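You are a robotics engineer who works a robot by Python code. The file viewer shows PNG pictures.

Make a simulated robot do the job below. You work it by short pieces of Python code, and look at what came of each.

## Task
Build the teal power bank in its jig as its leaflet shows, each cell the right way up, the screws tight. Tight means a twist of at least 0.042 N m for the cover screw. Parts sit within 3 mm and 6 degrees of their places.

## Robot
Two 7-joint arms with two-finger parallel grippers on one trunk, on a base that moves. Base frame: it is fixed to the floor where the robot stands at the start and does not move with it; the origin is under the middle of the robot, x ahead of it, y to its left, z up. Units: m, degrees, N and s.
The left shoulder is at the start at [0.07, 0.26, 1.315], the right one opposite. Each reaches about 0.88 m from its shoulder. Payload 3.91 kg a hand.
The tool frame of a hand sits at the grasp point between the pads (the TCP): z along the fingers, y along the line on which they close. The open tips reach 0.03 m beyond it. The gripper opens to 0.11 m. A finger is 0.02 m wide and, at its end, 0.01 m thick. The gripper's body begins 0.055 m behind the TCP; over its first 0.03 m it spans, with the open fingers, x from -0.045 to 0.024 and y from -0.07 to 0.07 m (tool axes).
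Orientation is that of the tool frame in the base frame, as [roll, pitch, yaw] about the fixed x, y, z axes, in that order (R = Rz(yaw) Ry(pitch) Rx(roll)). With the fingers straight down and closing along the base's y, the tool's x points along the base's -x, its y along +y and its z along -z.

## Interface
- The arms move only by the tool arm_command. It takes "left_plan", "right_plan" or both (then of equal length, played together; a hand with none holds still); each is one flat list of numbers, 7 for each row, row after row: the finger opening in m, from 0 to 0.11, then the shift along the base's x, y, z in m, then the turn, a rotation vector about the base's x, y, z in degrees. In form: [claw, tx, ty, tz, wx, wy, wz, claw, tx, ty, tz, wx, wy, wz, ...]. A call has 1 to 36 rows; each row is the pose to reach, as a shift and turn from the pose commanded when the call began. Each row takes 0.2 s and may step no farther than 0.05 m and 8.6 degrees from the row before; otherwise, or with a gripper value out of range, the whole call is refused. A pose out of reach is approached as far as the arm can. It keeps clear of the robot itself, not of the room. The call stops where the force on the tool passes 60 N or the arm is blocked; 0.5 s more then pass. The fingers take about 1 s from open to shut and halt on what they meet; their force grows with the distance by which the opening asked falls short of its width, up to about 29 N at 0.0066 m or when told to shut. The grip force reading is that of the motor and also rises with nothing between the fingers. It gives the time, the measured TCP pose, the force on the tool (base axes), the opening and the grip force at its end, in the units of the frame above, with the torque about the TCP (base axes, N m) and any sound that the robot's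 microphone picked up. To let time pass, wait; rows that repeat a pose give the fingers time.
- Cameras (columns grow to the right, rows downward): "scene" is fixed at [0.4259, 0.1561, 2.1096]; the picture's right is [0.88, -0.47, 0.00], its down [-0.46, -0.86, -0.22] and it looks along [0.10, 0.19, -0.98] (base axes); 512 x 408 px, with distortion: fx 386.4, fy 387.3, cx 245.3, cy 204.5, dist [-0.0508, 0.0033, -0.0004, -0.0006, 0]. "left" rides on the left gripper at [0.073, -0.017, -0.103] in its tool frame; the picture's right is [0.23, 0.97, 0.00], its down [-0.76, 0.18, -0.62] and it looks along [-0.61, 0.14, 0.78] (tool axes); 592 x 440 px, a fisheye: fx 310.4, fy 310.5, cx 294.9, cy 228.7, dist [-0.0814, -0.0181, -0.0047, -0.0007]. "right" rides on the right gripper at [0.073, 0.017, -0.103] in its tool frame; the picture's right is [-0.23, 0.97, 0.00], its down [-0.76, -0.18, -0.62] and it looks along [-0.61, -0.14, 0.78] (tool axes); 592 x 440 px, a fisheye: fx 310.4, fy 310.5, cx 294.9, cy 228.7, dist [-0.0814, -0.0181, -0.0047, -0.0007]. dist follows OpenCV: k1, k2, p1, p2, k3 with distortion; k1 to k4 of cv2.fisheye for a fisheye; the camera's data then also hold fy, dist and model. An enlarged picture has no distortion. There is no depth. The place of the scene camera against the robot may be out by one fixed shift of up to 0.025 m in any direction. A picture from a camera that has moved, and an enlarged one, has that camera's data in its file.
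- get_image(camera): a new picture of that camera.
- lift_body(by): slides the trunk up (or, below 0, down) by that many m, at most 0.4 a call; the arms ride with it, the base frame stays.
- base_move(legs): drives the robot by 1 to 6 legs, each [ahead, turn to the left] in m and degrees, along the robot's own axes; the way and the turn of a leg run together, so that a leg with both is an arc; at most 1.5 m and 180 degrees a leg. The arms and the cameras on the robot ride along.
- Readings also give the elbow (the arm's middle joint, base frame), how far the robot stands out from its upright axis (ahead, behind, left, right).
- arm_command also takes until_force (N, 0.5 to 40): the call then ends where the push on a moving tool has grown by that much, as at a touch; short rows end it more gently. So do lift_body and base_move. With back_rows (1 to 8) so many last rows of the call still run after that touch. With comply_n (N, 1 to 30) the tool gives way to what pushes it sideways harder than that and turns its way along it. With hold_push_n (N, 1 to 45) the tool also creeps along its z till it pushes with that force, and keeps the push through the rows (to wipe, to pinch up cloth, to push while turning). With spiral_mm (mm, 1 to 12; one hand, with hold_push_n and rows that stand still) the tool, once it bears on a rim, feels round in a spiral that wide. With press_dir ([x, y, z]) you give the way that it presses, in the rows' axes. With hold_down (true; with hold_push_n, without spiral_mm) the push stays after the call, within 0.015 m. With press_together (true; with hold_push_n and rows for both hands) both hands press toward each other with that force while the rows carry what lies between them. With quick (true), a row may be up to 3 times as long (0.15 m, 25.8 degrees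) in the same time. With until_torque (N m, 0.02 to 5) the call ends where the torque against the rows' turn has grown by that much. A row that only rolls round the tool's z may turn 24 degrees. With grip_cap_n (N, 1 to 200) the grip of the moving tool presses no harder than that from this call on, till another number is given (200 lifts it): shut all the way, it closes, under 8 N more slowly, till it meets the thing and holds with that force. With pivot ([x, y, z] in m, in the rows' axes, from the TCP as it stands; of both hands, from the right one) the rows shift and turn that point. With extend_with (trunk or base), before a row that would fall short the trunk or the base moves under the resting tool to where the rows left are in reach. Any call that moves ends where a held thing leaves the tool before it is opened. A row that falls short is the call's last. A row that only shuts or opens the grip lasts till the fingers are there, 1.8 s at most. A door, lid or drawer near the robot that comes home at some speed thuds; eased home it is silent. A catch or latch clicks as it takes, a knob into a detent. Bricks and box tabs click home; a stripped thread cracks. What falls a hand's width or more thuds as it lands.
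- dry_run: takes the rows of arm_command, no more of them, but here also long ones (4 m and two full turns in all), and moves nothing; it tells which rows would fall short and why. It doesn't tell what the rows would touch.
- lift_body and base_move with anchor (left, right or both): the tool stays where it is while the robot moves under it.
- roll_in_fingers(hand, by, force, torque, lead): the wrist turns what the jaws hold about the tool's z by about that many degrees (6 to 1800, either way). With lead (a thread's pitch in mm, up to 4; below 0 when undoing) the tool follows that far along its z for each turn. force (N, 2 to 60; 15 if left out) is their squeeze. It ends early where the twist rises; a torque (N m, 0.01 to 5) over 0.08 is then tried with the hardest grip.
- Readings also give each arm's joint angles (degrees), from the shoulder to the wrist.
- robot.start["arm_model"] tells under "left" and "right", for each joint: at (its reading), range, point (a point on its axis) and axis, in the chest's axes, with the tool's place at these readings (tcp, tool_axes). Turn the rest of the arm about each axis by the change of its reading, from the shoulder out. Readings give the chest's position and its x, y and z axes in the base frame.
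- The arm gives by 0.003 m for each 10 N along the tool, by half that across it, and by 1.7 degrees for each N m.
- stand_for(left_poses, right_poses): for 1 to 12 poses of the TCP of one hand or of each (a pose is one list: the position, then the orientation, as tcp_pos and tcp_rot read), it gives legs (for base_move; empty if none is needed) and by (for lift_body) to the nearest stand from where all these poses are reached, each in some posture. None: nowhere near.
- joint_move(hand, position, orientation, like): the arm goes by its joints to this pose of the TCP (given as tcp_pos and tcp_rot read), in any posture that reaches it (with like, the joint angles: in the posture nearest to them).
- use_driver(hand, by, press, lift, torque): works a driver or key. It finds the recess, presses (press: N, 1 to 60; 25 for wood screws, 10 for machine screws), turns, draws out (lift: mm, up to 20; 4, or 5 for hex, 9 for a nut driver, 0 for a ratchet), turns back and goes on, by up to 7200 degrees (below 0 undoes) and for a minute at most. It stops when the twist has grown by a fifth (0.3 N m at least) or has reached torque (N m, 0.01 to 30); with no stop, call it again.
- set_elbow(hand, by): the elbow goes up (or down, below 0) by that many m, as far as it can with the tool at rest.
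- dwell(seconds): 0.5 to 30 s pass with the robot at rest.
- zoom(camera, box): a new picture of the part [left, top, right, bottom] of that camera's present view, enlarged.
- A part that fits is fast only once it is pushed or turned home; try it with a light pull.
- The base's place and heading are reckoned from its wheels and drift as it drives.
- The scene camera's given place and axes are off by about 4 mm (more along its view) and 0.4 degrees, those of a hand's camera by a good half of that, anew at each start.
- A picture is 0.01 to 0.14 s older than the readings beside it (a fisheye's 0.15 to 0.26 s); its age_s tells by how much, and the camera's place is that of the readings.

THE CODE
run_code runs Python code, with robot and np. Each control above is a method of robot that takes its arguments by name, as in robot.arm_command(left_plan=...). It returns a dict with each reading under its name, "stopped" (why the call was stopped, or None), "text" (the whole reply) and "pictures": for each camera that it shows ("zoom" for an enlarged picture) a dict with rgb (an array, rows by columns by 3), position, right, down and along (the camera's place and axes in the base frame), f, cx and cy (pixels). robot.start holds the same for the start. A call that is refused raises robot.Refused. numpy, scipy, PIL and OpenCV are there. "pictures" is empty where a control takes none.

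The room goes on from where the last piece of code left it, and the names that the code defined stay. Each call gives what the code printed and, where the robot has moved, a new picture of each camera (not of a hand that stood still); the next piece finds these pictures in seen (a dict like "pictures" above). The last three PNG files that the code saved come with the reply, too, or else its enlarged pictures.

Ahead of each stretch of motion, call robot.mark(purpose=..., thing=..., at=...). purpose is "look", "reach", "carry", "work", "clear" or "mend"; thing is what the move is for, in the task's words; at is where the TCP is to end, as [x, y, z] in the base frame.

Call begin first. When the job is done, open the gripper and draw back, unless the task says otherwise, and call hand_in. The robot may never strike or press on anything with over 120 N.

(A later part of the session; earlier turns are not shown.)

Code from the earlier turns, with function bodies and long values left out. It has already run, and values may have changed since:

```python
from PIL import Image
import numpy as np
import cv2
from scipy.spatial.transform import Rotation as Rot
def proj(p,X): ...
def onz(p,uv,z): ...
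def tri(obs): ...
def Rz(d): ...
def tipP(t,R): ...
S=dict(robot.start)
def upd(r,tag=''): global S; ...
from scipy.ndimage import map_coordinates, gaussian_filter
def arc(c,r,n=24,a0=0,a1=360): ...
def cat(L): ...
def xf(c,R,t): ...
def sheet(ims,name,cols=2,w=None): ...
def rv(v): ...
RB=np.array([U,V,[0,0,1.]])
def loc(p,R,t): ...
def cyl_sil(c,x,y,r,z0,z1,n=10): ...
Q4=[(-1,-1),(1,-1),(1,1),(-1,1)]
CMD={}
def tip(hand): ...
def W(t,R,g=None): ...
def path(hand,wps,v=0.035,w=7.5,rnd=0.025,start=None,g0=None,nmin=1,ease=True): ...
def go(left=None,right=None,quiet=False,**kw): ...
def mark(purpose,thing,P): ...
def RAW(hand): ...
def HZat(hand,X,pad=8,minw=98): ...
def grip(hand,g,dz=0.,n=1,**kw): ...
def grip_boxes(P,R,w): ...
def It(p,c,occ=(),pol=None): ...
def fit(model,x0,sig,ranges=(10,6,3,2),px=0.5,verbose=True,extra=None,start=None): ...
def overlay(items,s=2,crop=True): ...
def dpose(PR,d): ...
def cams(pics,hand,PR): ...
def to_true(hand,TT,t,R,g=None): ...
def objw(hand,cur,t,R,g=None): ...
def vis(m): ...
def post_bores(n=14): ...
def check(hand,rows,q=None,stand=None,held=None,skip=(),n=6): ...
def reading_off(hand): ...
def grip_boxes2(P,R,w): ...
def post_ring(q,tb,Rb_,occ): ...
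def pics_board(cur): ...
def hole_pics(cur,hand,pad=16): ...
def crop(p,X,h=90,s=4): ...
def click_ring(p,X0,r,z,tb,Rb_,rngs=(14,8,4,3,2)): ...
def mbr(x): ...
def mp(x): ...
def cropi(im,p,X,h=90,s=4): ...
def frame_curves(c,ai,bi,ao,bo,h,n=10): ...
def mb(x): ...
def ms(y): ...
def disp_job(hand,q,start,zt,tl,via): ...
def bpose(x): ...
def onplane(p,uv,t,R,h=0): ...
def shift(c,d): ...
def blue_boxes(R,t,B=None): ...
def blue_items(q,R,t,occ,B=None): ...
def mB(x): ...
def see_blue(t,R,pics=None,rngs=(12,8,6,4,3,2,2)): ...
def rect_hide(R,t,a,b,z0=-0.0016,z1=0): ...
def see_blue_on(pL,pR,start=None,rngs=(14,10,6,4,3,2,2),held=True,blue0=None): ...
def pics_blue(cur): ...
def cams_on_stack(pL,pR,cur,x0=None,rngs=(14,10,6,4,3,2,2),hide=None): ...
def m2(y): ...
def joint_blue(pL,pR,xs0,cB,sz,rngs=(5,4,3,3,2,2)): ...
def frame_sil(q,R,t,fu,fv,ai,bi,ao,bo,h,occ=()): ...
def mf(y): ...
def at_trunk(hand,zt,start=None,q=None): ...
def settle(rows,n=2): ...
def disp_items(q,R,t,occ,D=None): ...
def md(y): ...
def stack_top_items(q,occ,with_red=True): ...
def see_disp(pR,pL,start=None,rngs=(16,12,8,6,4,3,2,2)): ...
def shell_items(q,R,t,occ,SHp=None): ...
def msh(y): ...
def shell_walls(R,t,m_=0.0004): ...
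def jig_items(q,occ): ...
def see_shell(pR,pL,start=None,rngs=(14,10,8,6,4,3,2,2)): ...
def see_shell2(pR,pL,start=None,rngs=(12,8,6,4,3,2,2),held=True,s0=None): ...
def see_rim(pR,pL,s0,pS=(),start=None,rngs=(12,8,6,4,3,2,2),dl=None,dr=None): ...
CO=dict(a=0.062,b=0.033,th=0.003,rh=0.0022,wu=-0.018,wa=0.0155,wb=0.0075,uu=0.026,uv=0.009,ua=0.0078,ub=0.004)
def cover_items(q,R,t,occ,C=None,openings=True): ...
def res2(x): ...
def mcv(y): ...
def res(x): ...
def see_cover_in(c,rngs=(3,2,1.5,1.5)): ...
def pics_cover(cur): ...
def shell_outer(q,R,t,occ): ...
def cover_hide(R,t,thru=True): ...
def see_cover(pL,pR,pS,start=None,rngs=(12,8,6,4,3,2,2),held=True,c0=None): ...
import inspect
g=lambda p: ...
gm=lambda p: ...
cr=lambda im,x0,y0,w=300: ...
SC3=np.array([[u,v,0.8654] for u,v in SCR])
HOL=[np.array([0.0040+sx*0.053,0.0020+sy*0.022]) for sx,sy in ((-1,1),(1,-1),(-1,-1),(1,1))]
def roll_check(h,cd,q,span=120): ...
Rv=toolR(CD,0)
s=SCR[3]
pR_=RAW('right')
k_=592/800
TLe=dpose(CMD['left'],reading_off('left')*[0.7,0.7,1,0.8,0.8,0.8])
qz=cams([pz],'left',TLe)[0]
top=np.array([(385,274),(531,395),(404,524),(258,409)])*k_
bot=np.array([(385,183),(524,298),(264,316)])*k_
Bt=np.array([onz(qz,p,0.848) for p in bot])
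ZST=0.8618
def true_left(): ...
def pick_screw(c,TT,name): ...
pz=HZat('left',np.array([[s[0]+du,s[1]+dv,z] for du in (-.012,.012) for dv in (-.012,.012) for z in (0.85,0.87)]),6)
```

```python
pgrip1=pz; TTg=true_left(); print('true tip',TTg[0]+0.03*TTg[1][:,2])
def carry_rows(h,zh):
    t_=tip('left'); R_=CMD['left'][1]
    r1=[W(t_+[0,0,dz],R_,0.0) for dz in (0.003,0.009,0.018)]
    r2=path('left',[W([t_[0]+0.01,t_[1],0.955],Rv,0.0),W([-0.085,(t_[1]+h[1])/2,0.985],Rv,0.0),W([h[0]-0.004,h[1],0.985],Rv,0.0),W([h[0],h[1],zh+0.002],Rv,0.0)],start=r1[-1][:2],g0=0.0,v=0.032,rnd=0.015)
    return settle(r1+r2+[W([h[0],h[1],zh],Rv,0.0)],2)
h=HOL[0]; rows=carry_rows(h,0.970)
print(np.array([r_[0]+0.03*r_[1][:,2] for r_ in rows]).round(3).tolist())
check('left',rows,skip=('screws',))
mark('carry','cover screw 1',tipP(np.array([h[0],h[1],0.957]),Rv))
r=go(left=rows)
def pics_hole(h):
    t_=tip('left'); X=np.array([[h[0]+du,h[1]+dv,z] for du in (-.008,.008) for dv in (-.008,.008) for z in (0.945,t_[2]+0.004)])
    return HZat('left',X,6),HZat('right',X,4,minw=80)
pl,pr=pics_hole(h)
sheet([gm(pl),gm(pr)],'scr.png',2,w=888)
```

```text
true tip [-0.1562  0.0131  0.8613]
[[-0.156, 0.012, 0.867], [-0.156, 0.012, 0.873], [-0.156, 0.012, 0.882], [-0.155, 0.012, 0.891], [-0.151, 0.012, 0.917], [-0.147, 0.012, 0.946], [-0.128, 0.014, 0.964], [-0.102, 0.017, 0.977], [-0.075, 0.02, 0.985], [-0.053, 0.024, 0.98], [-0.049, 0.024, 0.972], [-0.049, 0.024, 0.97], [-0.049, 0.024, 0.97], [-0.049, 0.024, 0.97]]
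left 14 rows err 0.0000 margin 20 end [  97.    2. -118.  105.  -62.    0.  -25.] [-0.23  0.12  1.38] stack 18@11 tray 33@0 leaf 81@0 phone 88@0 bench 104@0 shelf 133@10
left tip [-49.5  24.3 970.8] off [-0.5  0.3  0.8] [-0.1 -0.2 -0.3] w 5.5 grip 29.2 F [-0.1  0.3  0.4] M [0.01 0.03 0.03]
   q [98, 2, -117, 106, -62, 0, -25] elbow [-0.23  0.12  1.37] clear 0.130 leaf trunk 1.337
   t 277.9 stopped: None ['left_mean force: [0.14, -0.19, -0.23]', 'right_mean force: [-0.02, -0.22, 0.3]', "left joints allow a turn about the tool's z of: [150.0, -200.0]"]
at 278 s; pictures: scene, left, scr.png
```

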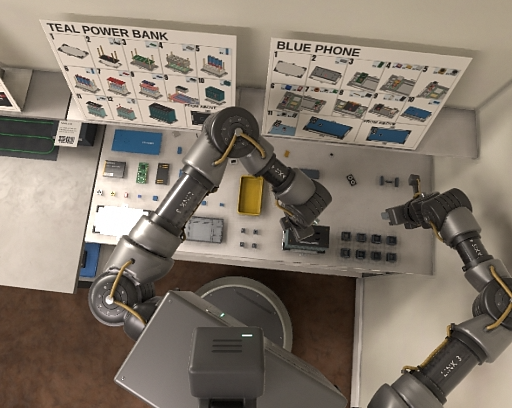

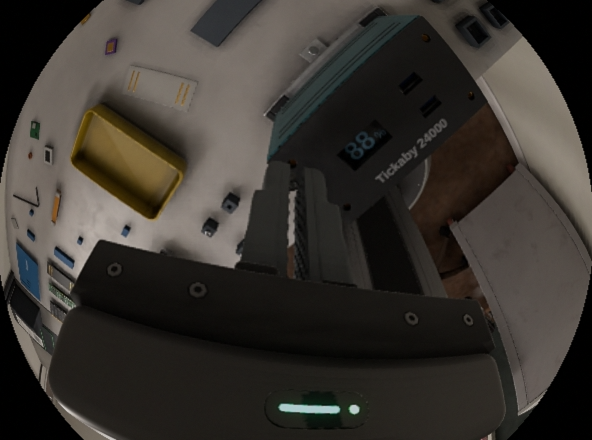

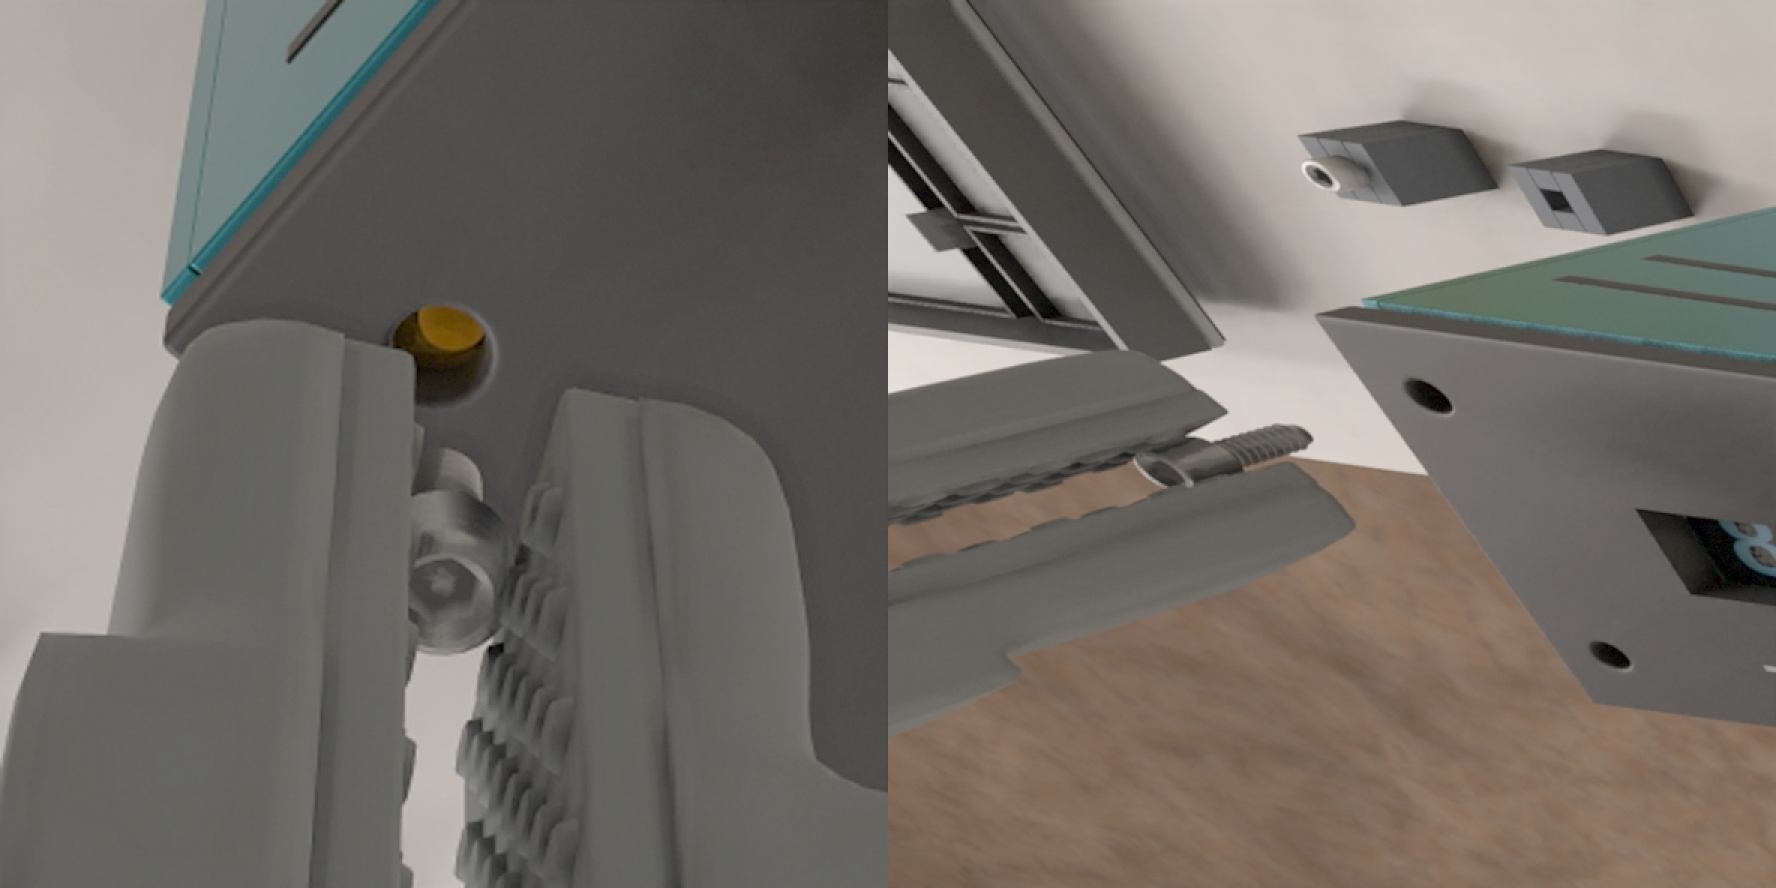

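```python
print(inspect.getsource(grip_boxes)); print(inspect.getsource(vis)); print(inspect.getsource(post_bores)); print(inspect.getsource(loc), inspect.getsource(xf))
k_=592/888
TL=true_left(); TR=dpose(CMD['right'],reading_off('right')*[0.7,0.7,1,0.8,0.8,0.8])
ql=cams([pl],'left',TL)[0]; qr=cams([pr],'right',TR)[0]
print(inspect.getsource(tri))
prB=pr
pr2=HZat('right',np.array([tip('left')+[0,0,dz] for dz in (-0.022,0.004)]),3,minw=40)
Image.fromarray(cv2.resize(gm(pr2),None,fx=2,fy=2,interpolation=cv2.INTER_CUBIC)).save('scr.png')
```

```text
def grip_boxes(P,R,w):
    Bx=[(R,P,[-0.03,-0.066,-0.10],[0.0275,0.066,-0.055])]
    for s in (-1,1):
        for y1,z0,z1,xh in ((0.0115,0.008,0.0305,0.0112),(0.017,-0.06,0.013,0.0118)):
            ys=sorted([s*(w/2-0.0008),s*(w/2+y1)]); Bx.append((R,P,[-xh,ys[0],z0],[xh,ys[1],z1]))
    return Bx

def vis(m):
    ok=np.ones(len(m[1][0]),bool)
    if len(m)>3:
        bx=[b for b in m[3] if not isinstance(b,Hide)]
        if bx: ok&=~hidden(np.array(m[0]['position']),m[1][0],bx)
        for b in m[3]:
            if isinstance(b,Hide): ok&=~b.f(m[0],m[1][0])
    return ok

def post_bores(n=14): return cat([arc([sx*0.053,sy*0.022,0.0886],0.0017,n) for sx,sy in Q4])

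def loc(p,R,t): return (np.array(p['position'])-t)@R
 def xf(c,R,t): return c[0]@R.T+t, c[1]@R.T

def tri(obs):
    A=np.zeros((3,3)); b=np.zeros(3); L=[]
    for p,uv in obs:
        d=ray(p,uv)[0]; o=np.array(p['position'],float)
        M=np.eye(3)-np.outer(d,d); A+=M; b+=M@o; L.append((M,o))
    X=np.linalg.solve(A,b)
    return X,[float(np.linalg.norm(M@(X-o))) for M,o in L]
at 278 s; pictures: scr.png
```

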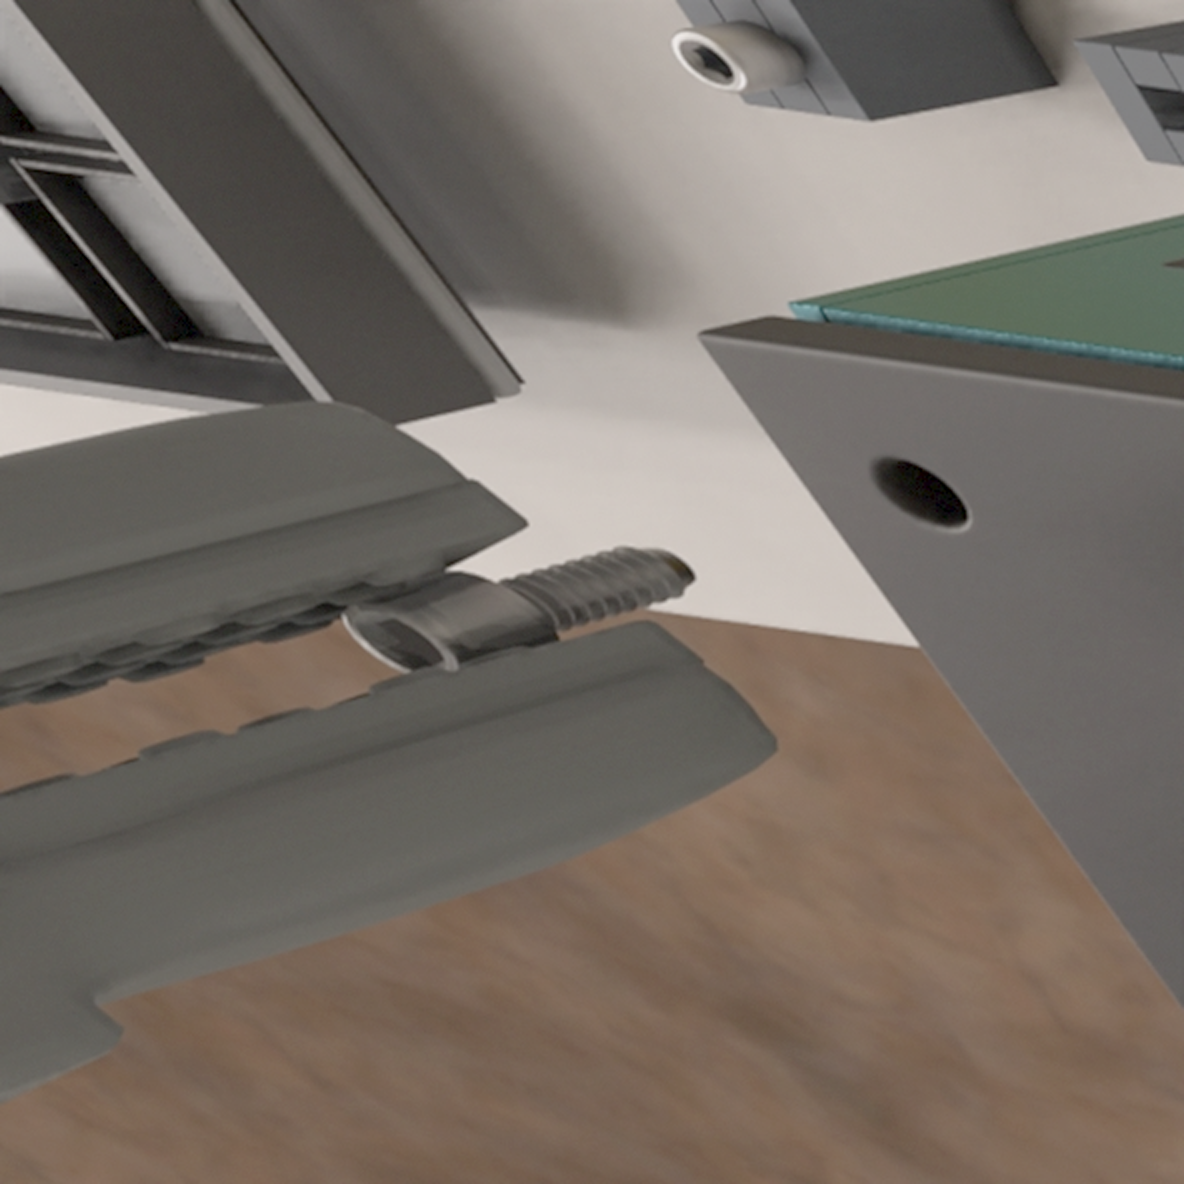

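```python
SC={'r':0.00335,'h':0.004,'rs':0.0019,'L':0.008}
def near_arc(c,r,z,n=8,half=60):
    a_=np.degrees(np.arctan2(c[1],c[0])); return arc([0,0,z],r,n,a_-half,a_+half)
def screw_items(q,R,t,occ,P=None,shank=True):
    P=P or SC; c=loc(q,R,t)
    hd=[arc([0,0,P['h']-0.0003],P['r']-0.0001,16,np.degrees(np.arctan2(c[1],c[0]))+100,np.degrees(np.arctan2(c[1],c[0]))+260),cyl_sil(c,0,0,P['r'],0.0006,P['h']-0.0008,6)]
    out=[It(q,xf(cat(hd),R,t),occ),It(q,xf(near_arc(c,P['r']-0.0001,0.0002,12,75),R,t),occ)]
    if shank:
        hb=[(R,t,[-0.0028,-0.0028,0],[0.0028,0.0028,P['h']])]
        out+=[It(q,xf(cyl_sil(c,0,0,P['rs'],-P['L']+0.0012,-0.002,12),R,t),occ+hb),It(q,xf(near_arc(c,P['rs']-0.0003,-P['L']+0.0002,8,55),R,t),occ)]
    return out
def fingers(T,w):
    P_,R_=T; Bx=[]
    for sg in (-1,1):
        ys=sorted([sg*(w/2-0.0002),sg*(w/2+0.012)]); Bx.append((R_,P_,[-0.0108,ys[0],-0.06],[0.0108,ys[1],0.0303]))
    return Bx
# first guess by triangulation
ql=cams([pl],'left',TL)[0]; qr=cams([pr2],'right',TR)[0]
Xh,e=tri([(ql,np.array([444,598])*k_),(qr,np.array([400,641])/2)]); print('head top',Xh,e,(Xh-TL[0])@TL[1])
Xo,e=tri([(ql,np.array([441,354])*k_),(qr,np.array([921,492])/2)]); print('hole',Xo,e)
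for z in (0,0.001): print(proj(qr,np.array([Xh-[0,0,0.008+z]]))*2)
```

```text
head top [-0.0502  0.0242  0.9711] [0.0007745293499252401, 0.0007745293499253294] [-0.0008 -0.0004  0.0277]
hole [-0.0498  0.0247  0.9479] [0.0007444586703501708, 0.0007444586703501402]
[[599.1788 599.434 ]]
[[622.2109 593.0581]]
at 278 s; pictures: none, as the robot has not moved
```

```python
ZC=0.9487; COV=np.array([0.0038,0.0025,ZC])
def see_screw(pL,pR,hsel,scr0,start=None,rngs=(14,10,6,4,3,2),free=False,shank=True,bore=True,bore0=None):
    dl=reading_off('left')*[0.7,0.7,1,0.8,0.8,0.8]+[0,0,0.0007,0,0,0]; dr=reading_off('right')*[0.7,0.7,1,0.8,0.8,0.8]
    hc=np.array([np.sign(hsel[0]-0.004)*0.053,np.sign(hsel[1]-0.002)*0.022,0]); b0=np.array([0.0,-0.0005,0]) if bore0 is None else np.r_[bore0,0]
    def poses(x):
        TL_=dpose(CMD['left'],x[:6]); TR_=dpose(CMD['right'],x[6:12])
        ts_=TL_[0]+TL_[1]@(scr0+x[12:15]); Rs_=rv(np.r_[x[15:17],0])@TL_[1]@np.diag([1,-1,-1.])
        Rc_=Rz(x[19]); tc_=COV+[x[17],x[18],0]; P_=dict(SC,r=SC['r']+x[22],L=SC['L']+x[23],h=SC['h']+x[24])
        return TL_,TR_,ts_,Rs_,tc_,Rc_,tc_+Rc_@hc+b0+[x[20],x[21],-0.003],P_
    def m(x):
        TL_,TR_,ts_,Rs_,tc_,Rc_,tb_,P_=poses(x); fb=fingers(TL_,S['left_width']+0.0012); gb=grip_boxes2(*TL_,S['left_width']+0.001); out=[]
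        sb=[(Rs_,ts_,[-0.0036,-0.0036,-0.0002],[0.0036,0.0036,0.0043]),(Rs_,ts_,[-0.0021,-0.0021,-0.0083],[0.0021,0.0021,0])]
        for k,q in enumerate(cams(pL,'left',TL_)):
            out+=cover_items(q,Rc_,tc_,gb+sb)
            if k==0:
                out+=screw_items(q,Rs_,ts_,fb,P_,shank); hw=tc_+Rc_@hc
                out.append(It(q,arc(hw,CO['rh'],30),gb+sb))
                if bore:
                    cb=arc(tb_,0.0017,30); pc=np.array(q['position']); hit=cb[0]+(pc-cb[0])*((hw[2]-cb[0][:,2])/(pc[2]-cb[0][:,2]))[:,None]; ok=np.linalg.norm(hit-hw,axis=1)<0.0023
                    ok0=m.__dict__.setdefault('ok',ok); out.append(It(q,(cb[0][ok0],cb[1][ok0]),gb+sb))
        for k,q in enumerate(cams(pR,'right',TR_)):
            out+=cover_items(q,Rc_,tc_,gb+sb)
            if k==0: out+=screw_items(q,Rs_,ts_,fb,P_,shank)
        return out
    x,sd=fit(m,np.r_[dl,dr,np.zeros(13)],[0.0012]*3+[0.2]*3+[0.002]*3+[0.3]*3+[0.0008,0.0004,0.0008,2,1]+[0.0002,0.0002,0.1]+[0.0006]*2+([0.0003,0.001,0.0005] if free else [1e-5]*3),ranges=rngs,start=start)
    TL_,TR_,ts_,Rs_,tc_,Rc_,tb_,P_=poses(x); hw=tc_+Rc_@hc; tp=ts_-Rs_[:,2]*P_['L']
    print((x*1000).round(2)); print('screw in tool',((scr0+x[12:15])*1000).round(2),'lean',np.degrees(Rs_[:2,2]).round(2),'| tip-hole',((tp-hw)*1000).round(2),'head underside-hole',((ts_-hw)*1000).round(2),'bore-hole',((tb_-hw)[:2]*1000).round(2),'| tool tip-hole',((TL_[0]+0.03*TL_[1][:,2]-hw)*1000).round(2),'tool lean',np.degrees(-TL_[1][:2,2]).round(2))
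    return dict(x=x,m=m,TL=TL_,ts=ts_,Rs=Rs_,tip=tp,hole=hw,bore=tb_,P=P_,scr=scr0+x[12:15],sd=sd)
def pics_hole(h,wide=True):
    t_=tip('left'); X=np.array([[h[0]+du,h[1]+dv,z] for du in (-.008,.008) for dv in (-.008,.008) for z in (0.945,t_[2]+0.004)])
    XC=np.array([[0.004+sx*0.062,0.002+sy*0.033,0.948] for sx,sy in Q4])
    return [HZat('left',X,6),HZat('left',XC,5)],[HZat('right',np.array([[t_[0],t_[1],z] for z in (0.947,t_[2]+0.004)]),3,minw=40),HZat('right',XC,3)]
PH=pics_hole(h)
F1=see_screw(*PH,h,np.array([-0.0006,-0.0002,0.0313]),free=True); print(F1['P'])
sheet(overlay(F1['m'](F1['x'])),'ov.png',2,w=900)
```

```text
fit: 550 edges, median 0.34 px, inliers 91% | 4:0.39 4:0.38 15:0.48 6:0.33 5:0.21 5:0.31 11:0.65 8:0.15 76:0.17 43:0.42 70:0.25 27:0.15 10:0.88 17:0.33 9:0.39 24:0.24 8:0.32 84:0.37 56:0.36 68:0.46
[  -0.8     0.04   -2.37 -233.18 -270.89 -392.7    -0.53   -0.68   -2.86 -319.68  406.83  407.59    0.66    0.21   -1.41  259.32  199.92    0.01    0.01
   22.06    0.65    0.12   -0.02   -0.76    0.12]
screw in tool [ 0.06  0.01 29.89] lean [-0.07 -0.03] | tip-hole [-0.4  -0.55 11.8 ] head underside-hole [-0.4  -0.55 19.04] bore-hole [ 0.65 -0.38] | tool tip-hole [-0.46 -0.58 18.93] tool lean [-0.27  0.23]
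{'r': np.float64(0.003332249923413671), 'h': np.float64(0.004121469933050649), 'rs': 0.0019, 'L': np.float64(0.007240931767436636)}
at 278 s; pictures: ov.png
```

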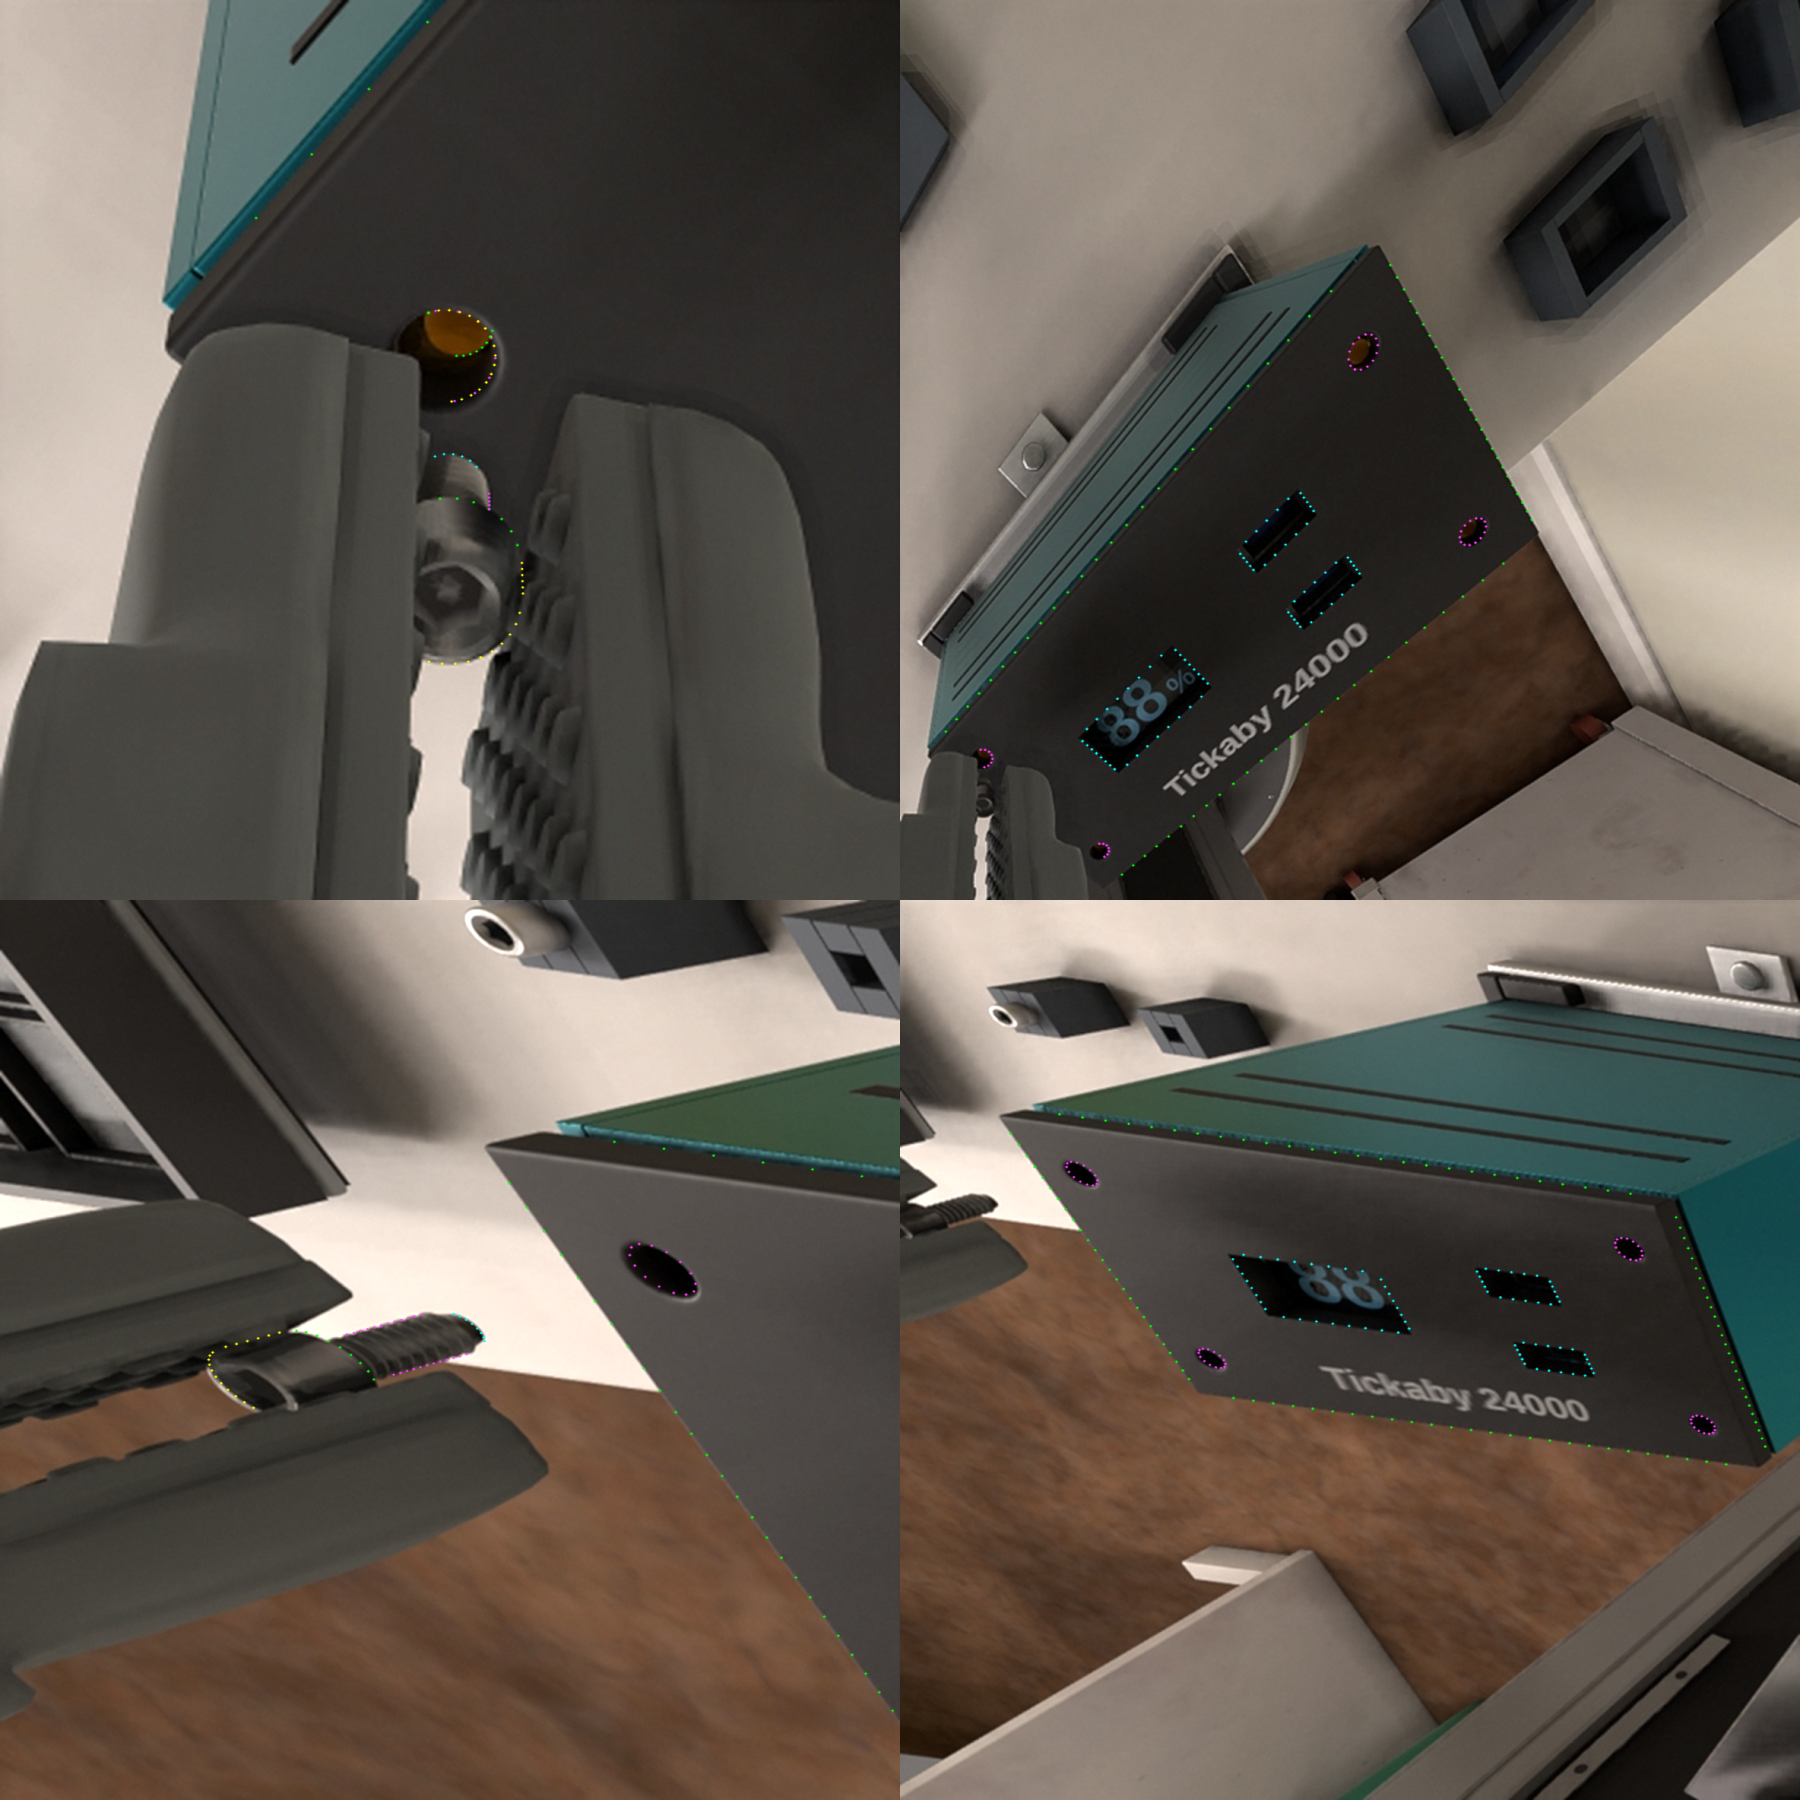

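```python
SC.update(r=0.00333,h=0.0041,L=0.00724)
x=F1['x']; TR_=dpose(CMD['right'],x[6:12]); q=cams([PH[1][0]],'right',TR_)[0]
c=loc(q,F1['Rs'],F1['ts']); a_=np.arctan2(c[1],c[0]); zs=np.linspace(-0.0066,-0.0012,200)
for off in (-1.3,0,1.3,1.5):
    X=np.c_[0.0019*np.cos(a_+off)+0*zs,0.0019*np.sin(a_+off)+0*zs,zs]@F1['Rs'].T+F1['ts']; uv=proj(q,X)
    I=map_coordinates(q['rgb'].astype(float).mean(2),[uv[:,1],uv[:,0]],order=3); I-=np.polyval(np.polyfit(zs,I,3),zs)
    ps_=np.linspace(0.4,1.5,221)*1e-3; A_=[abs((I*np.hanning(200)*np.exp(2j*np.pi*zs/p_)).sum()) for p_ in ps_]; print(off,'pitch',ps_[np.argmax(A_)]*1000,max(A_))
def screw_rows(F,pts,g=0.0):
    """rows that bring the screw's tip to the points, the screw upright"""
    cur=(F['tip'],F['Rs']); z_=F['Rs'][:,2]; ax=np.cross(z_,[0,0,1.]); Rt=Rot.from_rotvec(ax).as_matrix()@F['Rs']
    return [objw('left',cur,p_,Rt,g) for p_ in pts]
aim=F1['hole']+np.r_[0.5*np.array([0.00055,-0.00055]),0]
rows=settle(screw_rows(F1,[aim+[0,0,dz] for dz in (0.007,0.003,0.0015)]),2)
mark('carry','cover screw 1',tipP(np.array([h[0],h[1],0.954]),Rv))
r=go(left=rows)
PH=pics_hole(h); F2=see_screw(*PH,h,F1['scr'],rngs=(8,6,4,3,2),bore=False,bore0=(F1['bore']-F1['hole'])[:2])
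ov=overlay(F2['m'](F2['x'])); sheet([ov[0],ov[2]],'ov.png',2,w=900)
```

```text
-1.3 pitch 0.665 626.0976141240044
0 pitch 0.69 206.00107510134416
1.3 pitch 0.69 767.462749474087
1.5 pitch 0.6950000000000001 1189.447493600253
left tip [-48.5  24.9 958.9] off [-0.3  0.7 -0.8] [-0.1 -0.3 -0.3] w 5.5 grip 29.3 F [0.5 0.2 0.7] M [-0.02 -0.01  0.02]
   q [97, 2, -118, 105, -62, 0, -26] elbow [-0.23  0.12  1.37] clear 0.128 leaf trunk 1.337
   t 279.0 stopped: None ['left_mean force: [-0.04, 0.02, 0.03]', 'right_mean force: [0.02, 0.11, 0.38]', "left joints allow a turn about the tool's z of: [150.0, -200.0]"]
fit: 494 edges, median 0.37 px, inliers 86% | 4:0.36 1:0.08 14:0.44 7:0.33 5:0.29 6:0.18 1:0.06 77:0.18 35:0.32 72:0.26 19:0.54 13:0.88 5:1.56 4:0.98 23:0.77 8:0.28 82:0.69 49:0.31 69:0.39
[  -0.21    0.27   -2.69  -94.73 -236.1  -338.46   -1.02   -1.4    -3.65 -366.43  447.71  310.97    0.24   -0.07   -0.44  212.97  396.71    0.      0.02
   27.3     0.      0.      0.     -0.      0.  ]
screw in tool [ 0.3  -0.06 29.45] lean [ 0.23 -0.09] | tip-hole [1.01 0.22 1.62] head underside-hole [1.04 0.2  8.86] bore-hole [ 0.65 -0.38] | tool tip-hole [0.8  0.01 8.31] tool lean [-0.17  0.12]
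at 279 s; pictures: scene, left, ov.png
```

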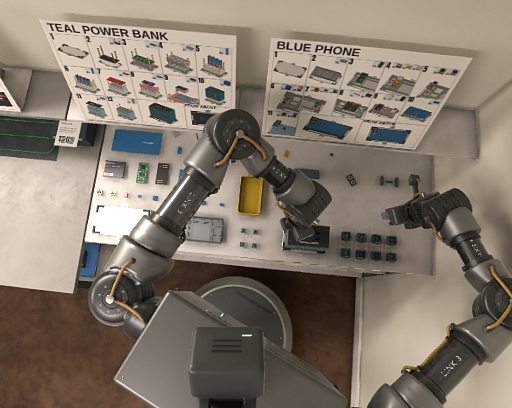

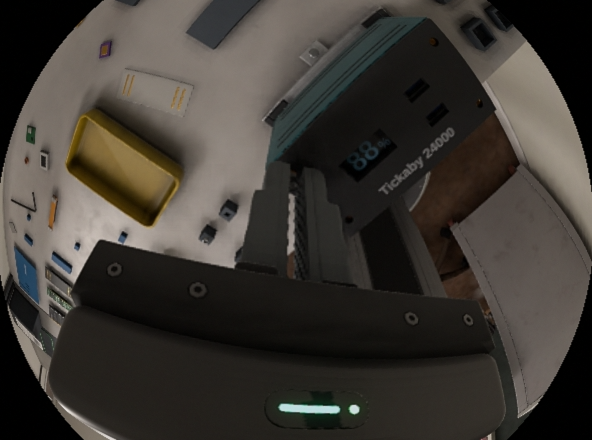

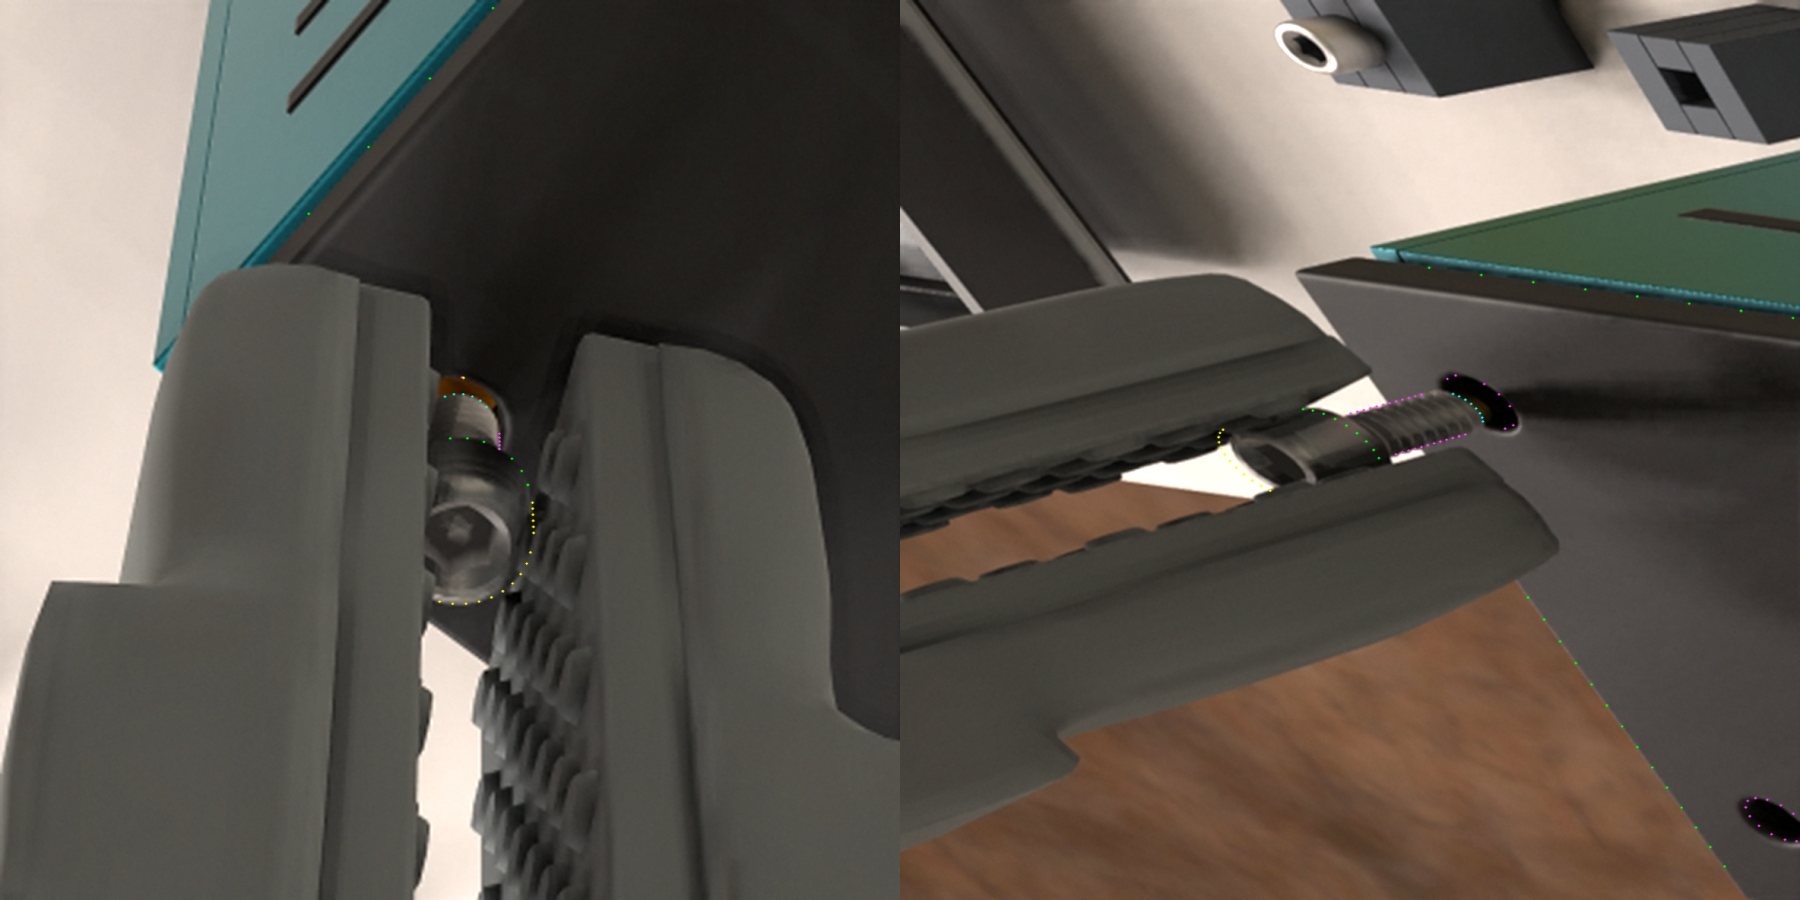

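```python
src_=inspect.getsource(see_screw).replace("bore0=None):","bore0=None,ssig=(0.0008,0.0004,0.0008,2,1)):").replace("+[0.0008,0.0004,0.0008,2,1]+","+list(ssig)+")
exec(src_,globals()); SRC_SEE=src_
st_=F1['x'].copy(); st_[12:17]=0; st_[20:]=0; st_[:3]=F2['x'][:3]
F2=see_screw(*PH,h,F1['scr'],rngs=(6,4,3,2,2),bore=False,bore0=(F1['bore']-F1['hole'])[:2],ssig=(3e-5,3e-5,3e-5,0.1,0.1),start=st_)
ov=overlay(F2['m'](F2['x']),s=3); sheet([ov[0][500:1400,450:1350],ov[2][500:1400,500:1400]],'ov.png',2,w=900)
```

```text
fit: 509 edges, median 0.39 px, inliers 85% | 4:0.14 2:0.63 14:0.51 7:0.43 5:0.82 6:0.29 3:0.97 77:0.21 36:0.41 72:0.27 19:0.52 14:1.17 18:0.70 9:1.02 24:0.76 6:0.55 74:0.44 50:0.32 69:0.45
[  -0.3     0.29   -2.91 -166.16 -345.52 -343.6    -0.88   -0.99   -3.55 -410.4   441.2   386.21   -0.     -0.01    0.     21.26   24.16    0.      0.01
   16.15    0.      0.      0.      0.      0.  ]
screw in tool [ 0.06 -0.   29.89] lean [-0.25  0.17] | tip-hole [ 0.85 -0.01  0.96] head underside-hole [0.82 0.02 8.2 ] bore-hole [ 0.65 -0.38] | tool tip-hole [ 0.77 -0.01  8.1 ] tool lean [-0.27  0.19]
at 279 s; pictures: ov.png
```

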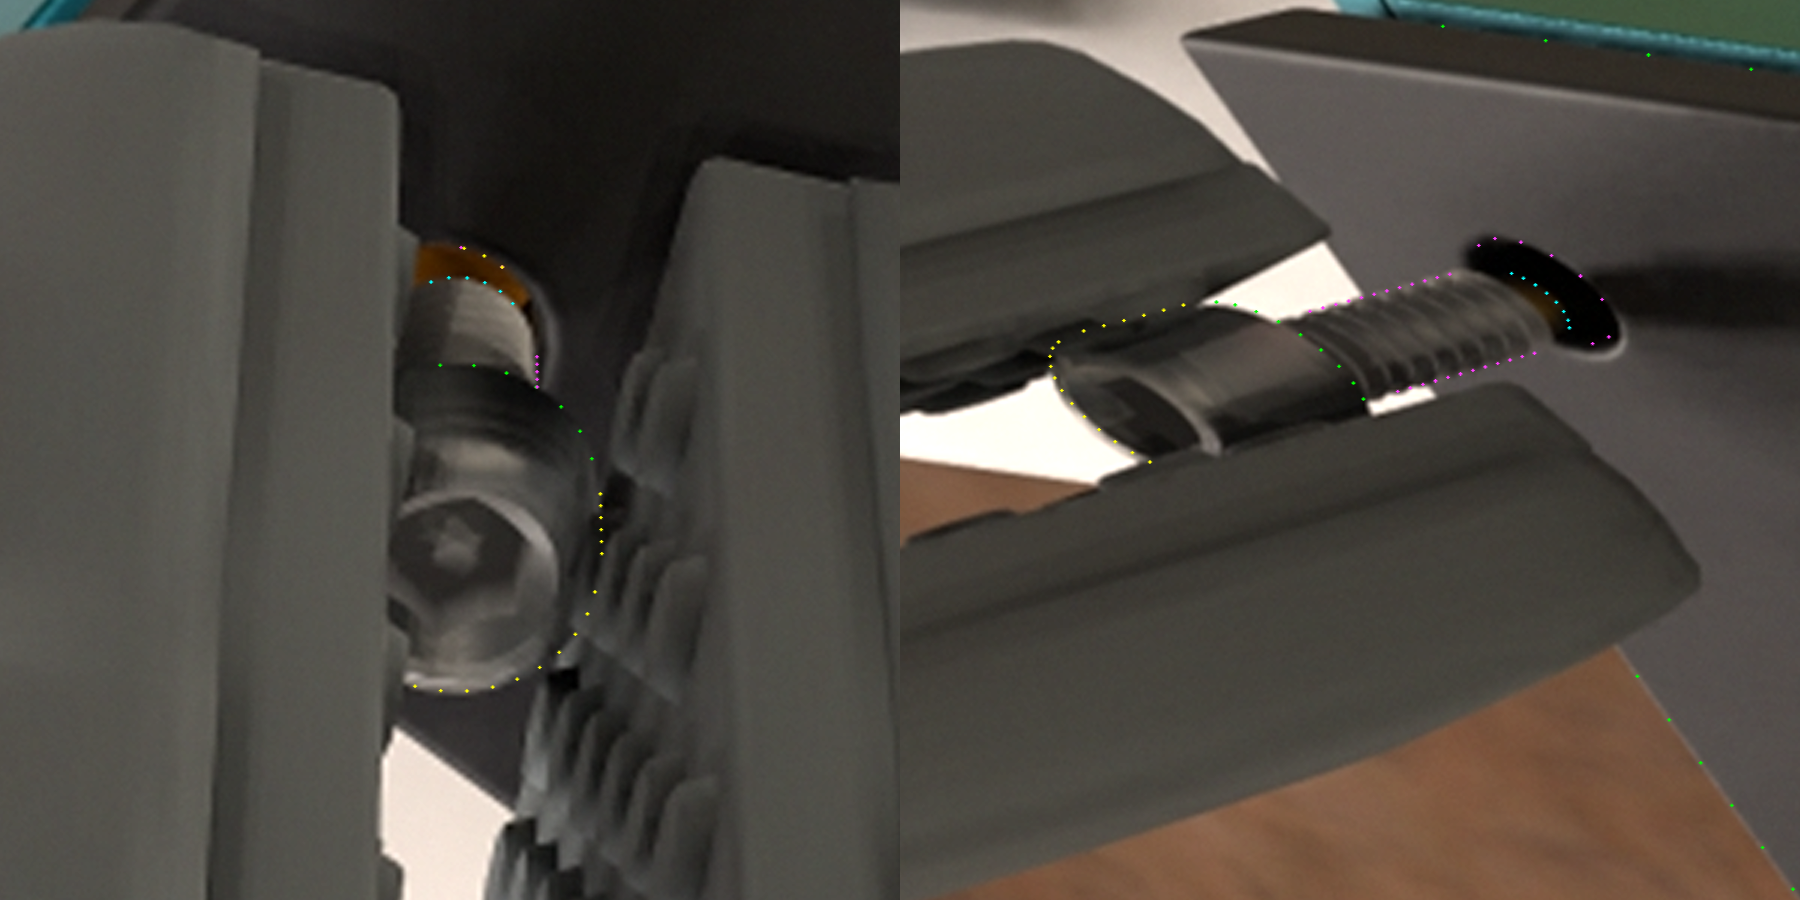

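```python
H_=F2['hole']; o1=np.array([0.00025,-0.00025,0]); o2=np.array([0.00045,-0.0005,0])
pts=[H_+o1+[0,0,0.0008],H_+o1+[0,0,-0.0003],H_+o1+[0,0,-0.0013],H_+o2+[0,0,-0.0021],H_+o2+[0,0,-0.0029],H_+o2+[0,0,-0.0037],H_+o2+[0,0,-0.0045],H_+o2+[0,0,-0.0053]]
rows=screw_rows(F2,pts)
mark('carry','cover screw 1',rows[-2][0])
r=go(left=rows,until_force=3)
r_=upd(robot.dwell(seconds=0.5)); print(RB@r_['left_mean force'])
def refit(h,F,rngs=(8,6,4,3,2,2),ssig=(1e-4,3e-5,1e-4,0.5,0.2),shank=False):
    PH=pics_hole(h); F_=see_screw(*PH,h,F['scr'],rngs=rngs,bore=False,shank=shank,bore0=(F['bore']-F['hole'])[:2],ssig=ssig)
    ov=overlay(F_['m'](F_['x']),s=3); sheet([ov[0][450:1350,450:1350],ov[2][450:1350,450:1350]],'ov.png',2,w=900); F_['PH']=PH; return F_
F3=refit(h,F1)
```

```text
left tip [-49.3  24.1 954.1] off [-0.5  0.3  0.7] [ 0.2  0.1 -0.3] w 5.5 grip 29.1 F [ 0.1 -0.2  1. ] M [-0.02  0.02 -0.02]
   q [96, 1, -118, 104, -62, -1, -26] elbow [-0.23  0.12  1.36] clear 0.128 leaf trunk 1.337
   t 281.0 stopped: None ["left joints allow a turn about the tool's z of: [150.0, -200.0]"]
[-0.5643 -0.1791  0.22  ]
fit: 451 edges, median 0.41 px, inliers 82% | 3:0.78 1:0.06 14:0.46 7:0.32 3:0.63 75:0.26 34:0.26 70:0.33 18:0.31 17:0.83 1:0.96 11:0.84 1:0.95 79:0.58 48:0.48 69:0.41
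[  -0.12   -0.34   -1.42  286.56  120.45 -174.31   -1.78   -1.79   -4.62 -562.64  478.37  336.88    0.03   -0.      0.01  -95.31  -10.09    0.01    0.03
  -17.13    0.      0.      0.      0.      0.  ]
screw in tool [ 0.09  0.   29.9 ] lean [ 0.43 -0.34] | tip-hole [ 0.36 -0.9  -3.82] head underside-hole [ 0.42 -0.94  3.42] bore-hole [ 0.65 -0.38] | tool tip-hole [ 0.33 -0.98  3.32] tool lean [ 0.44 -0.43]
at 282 s; pictures: scene, left, ov.png
```

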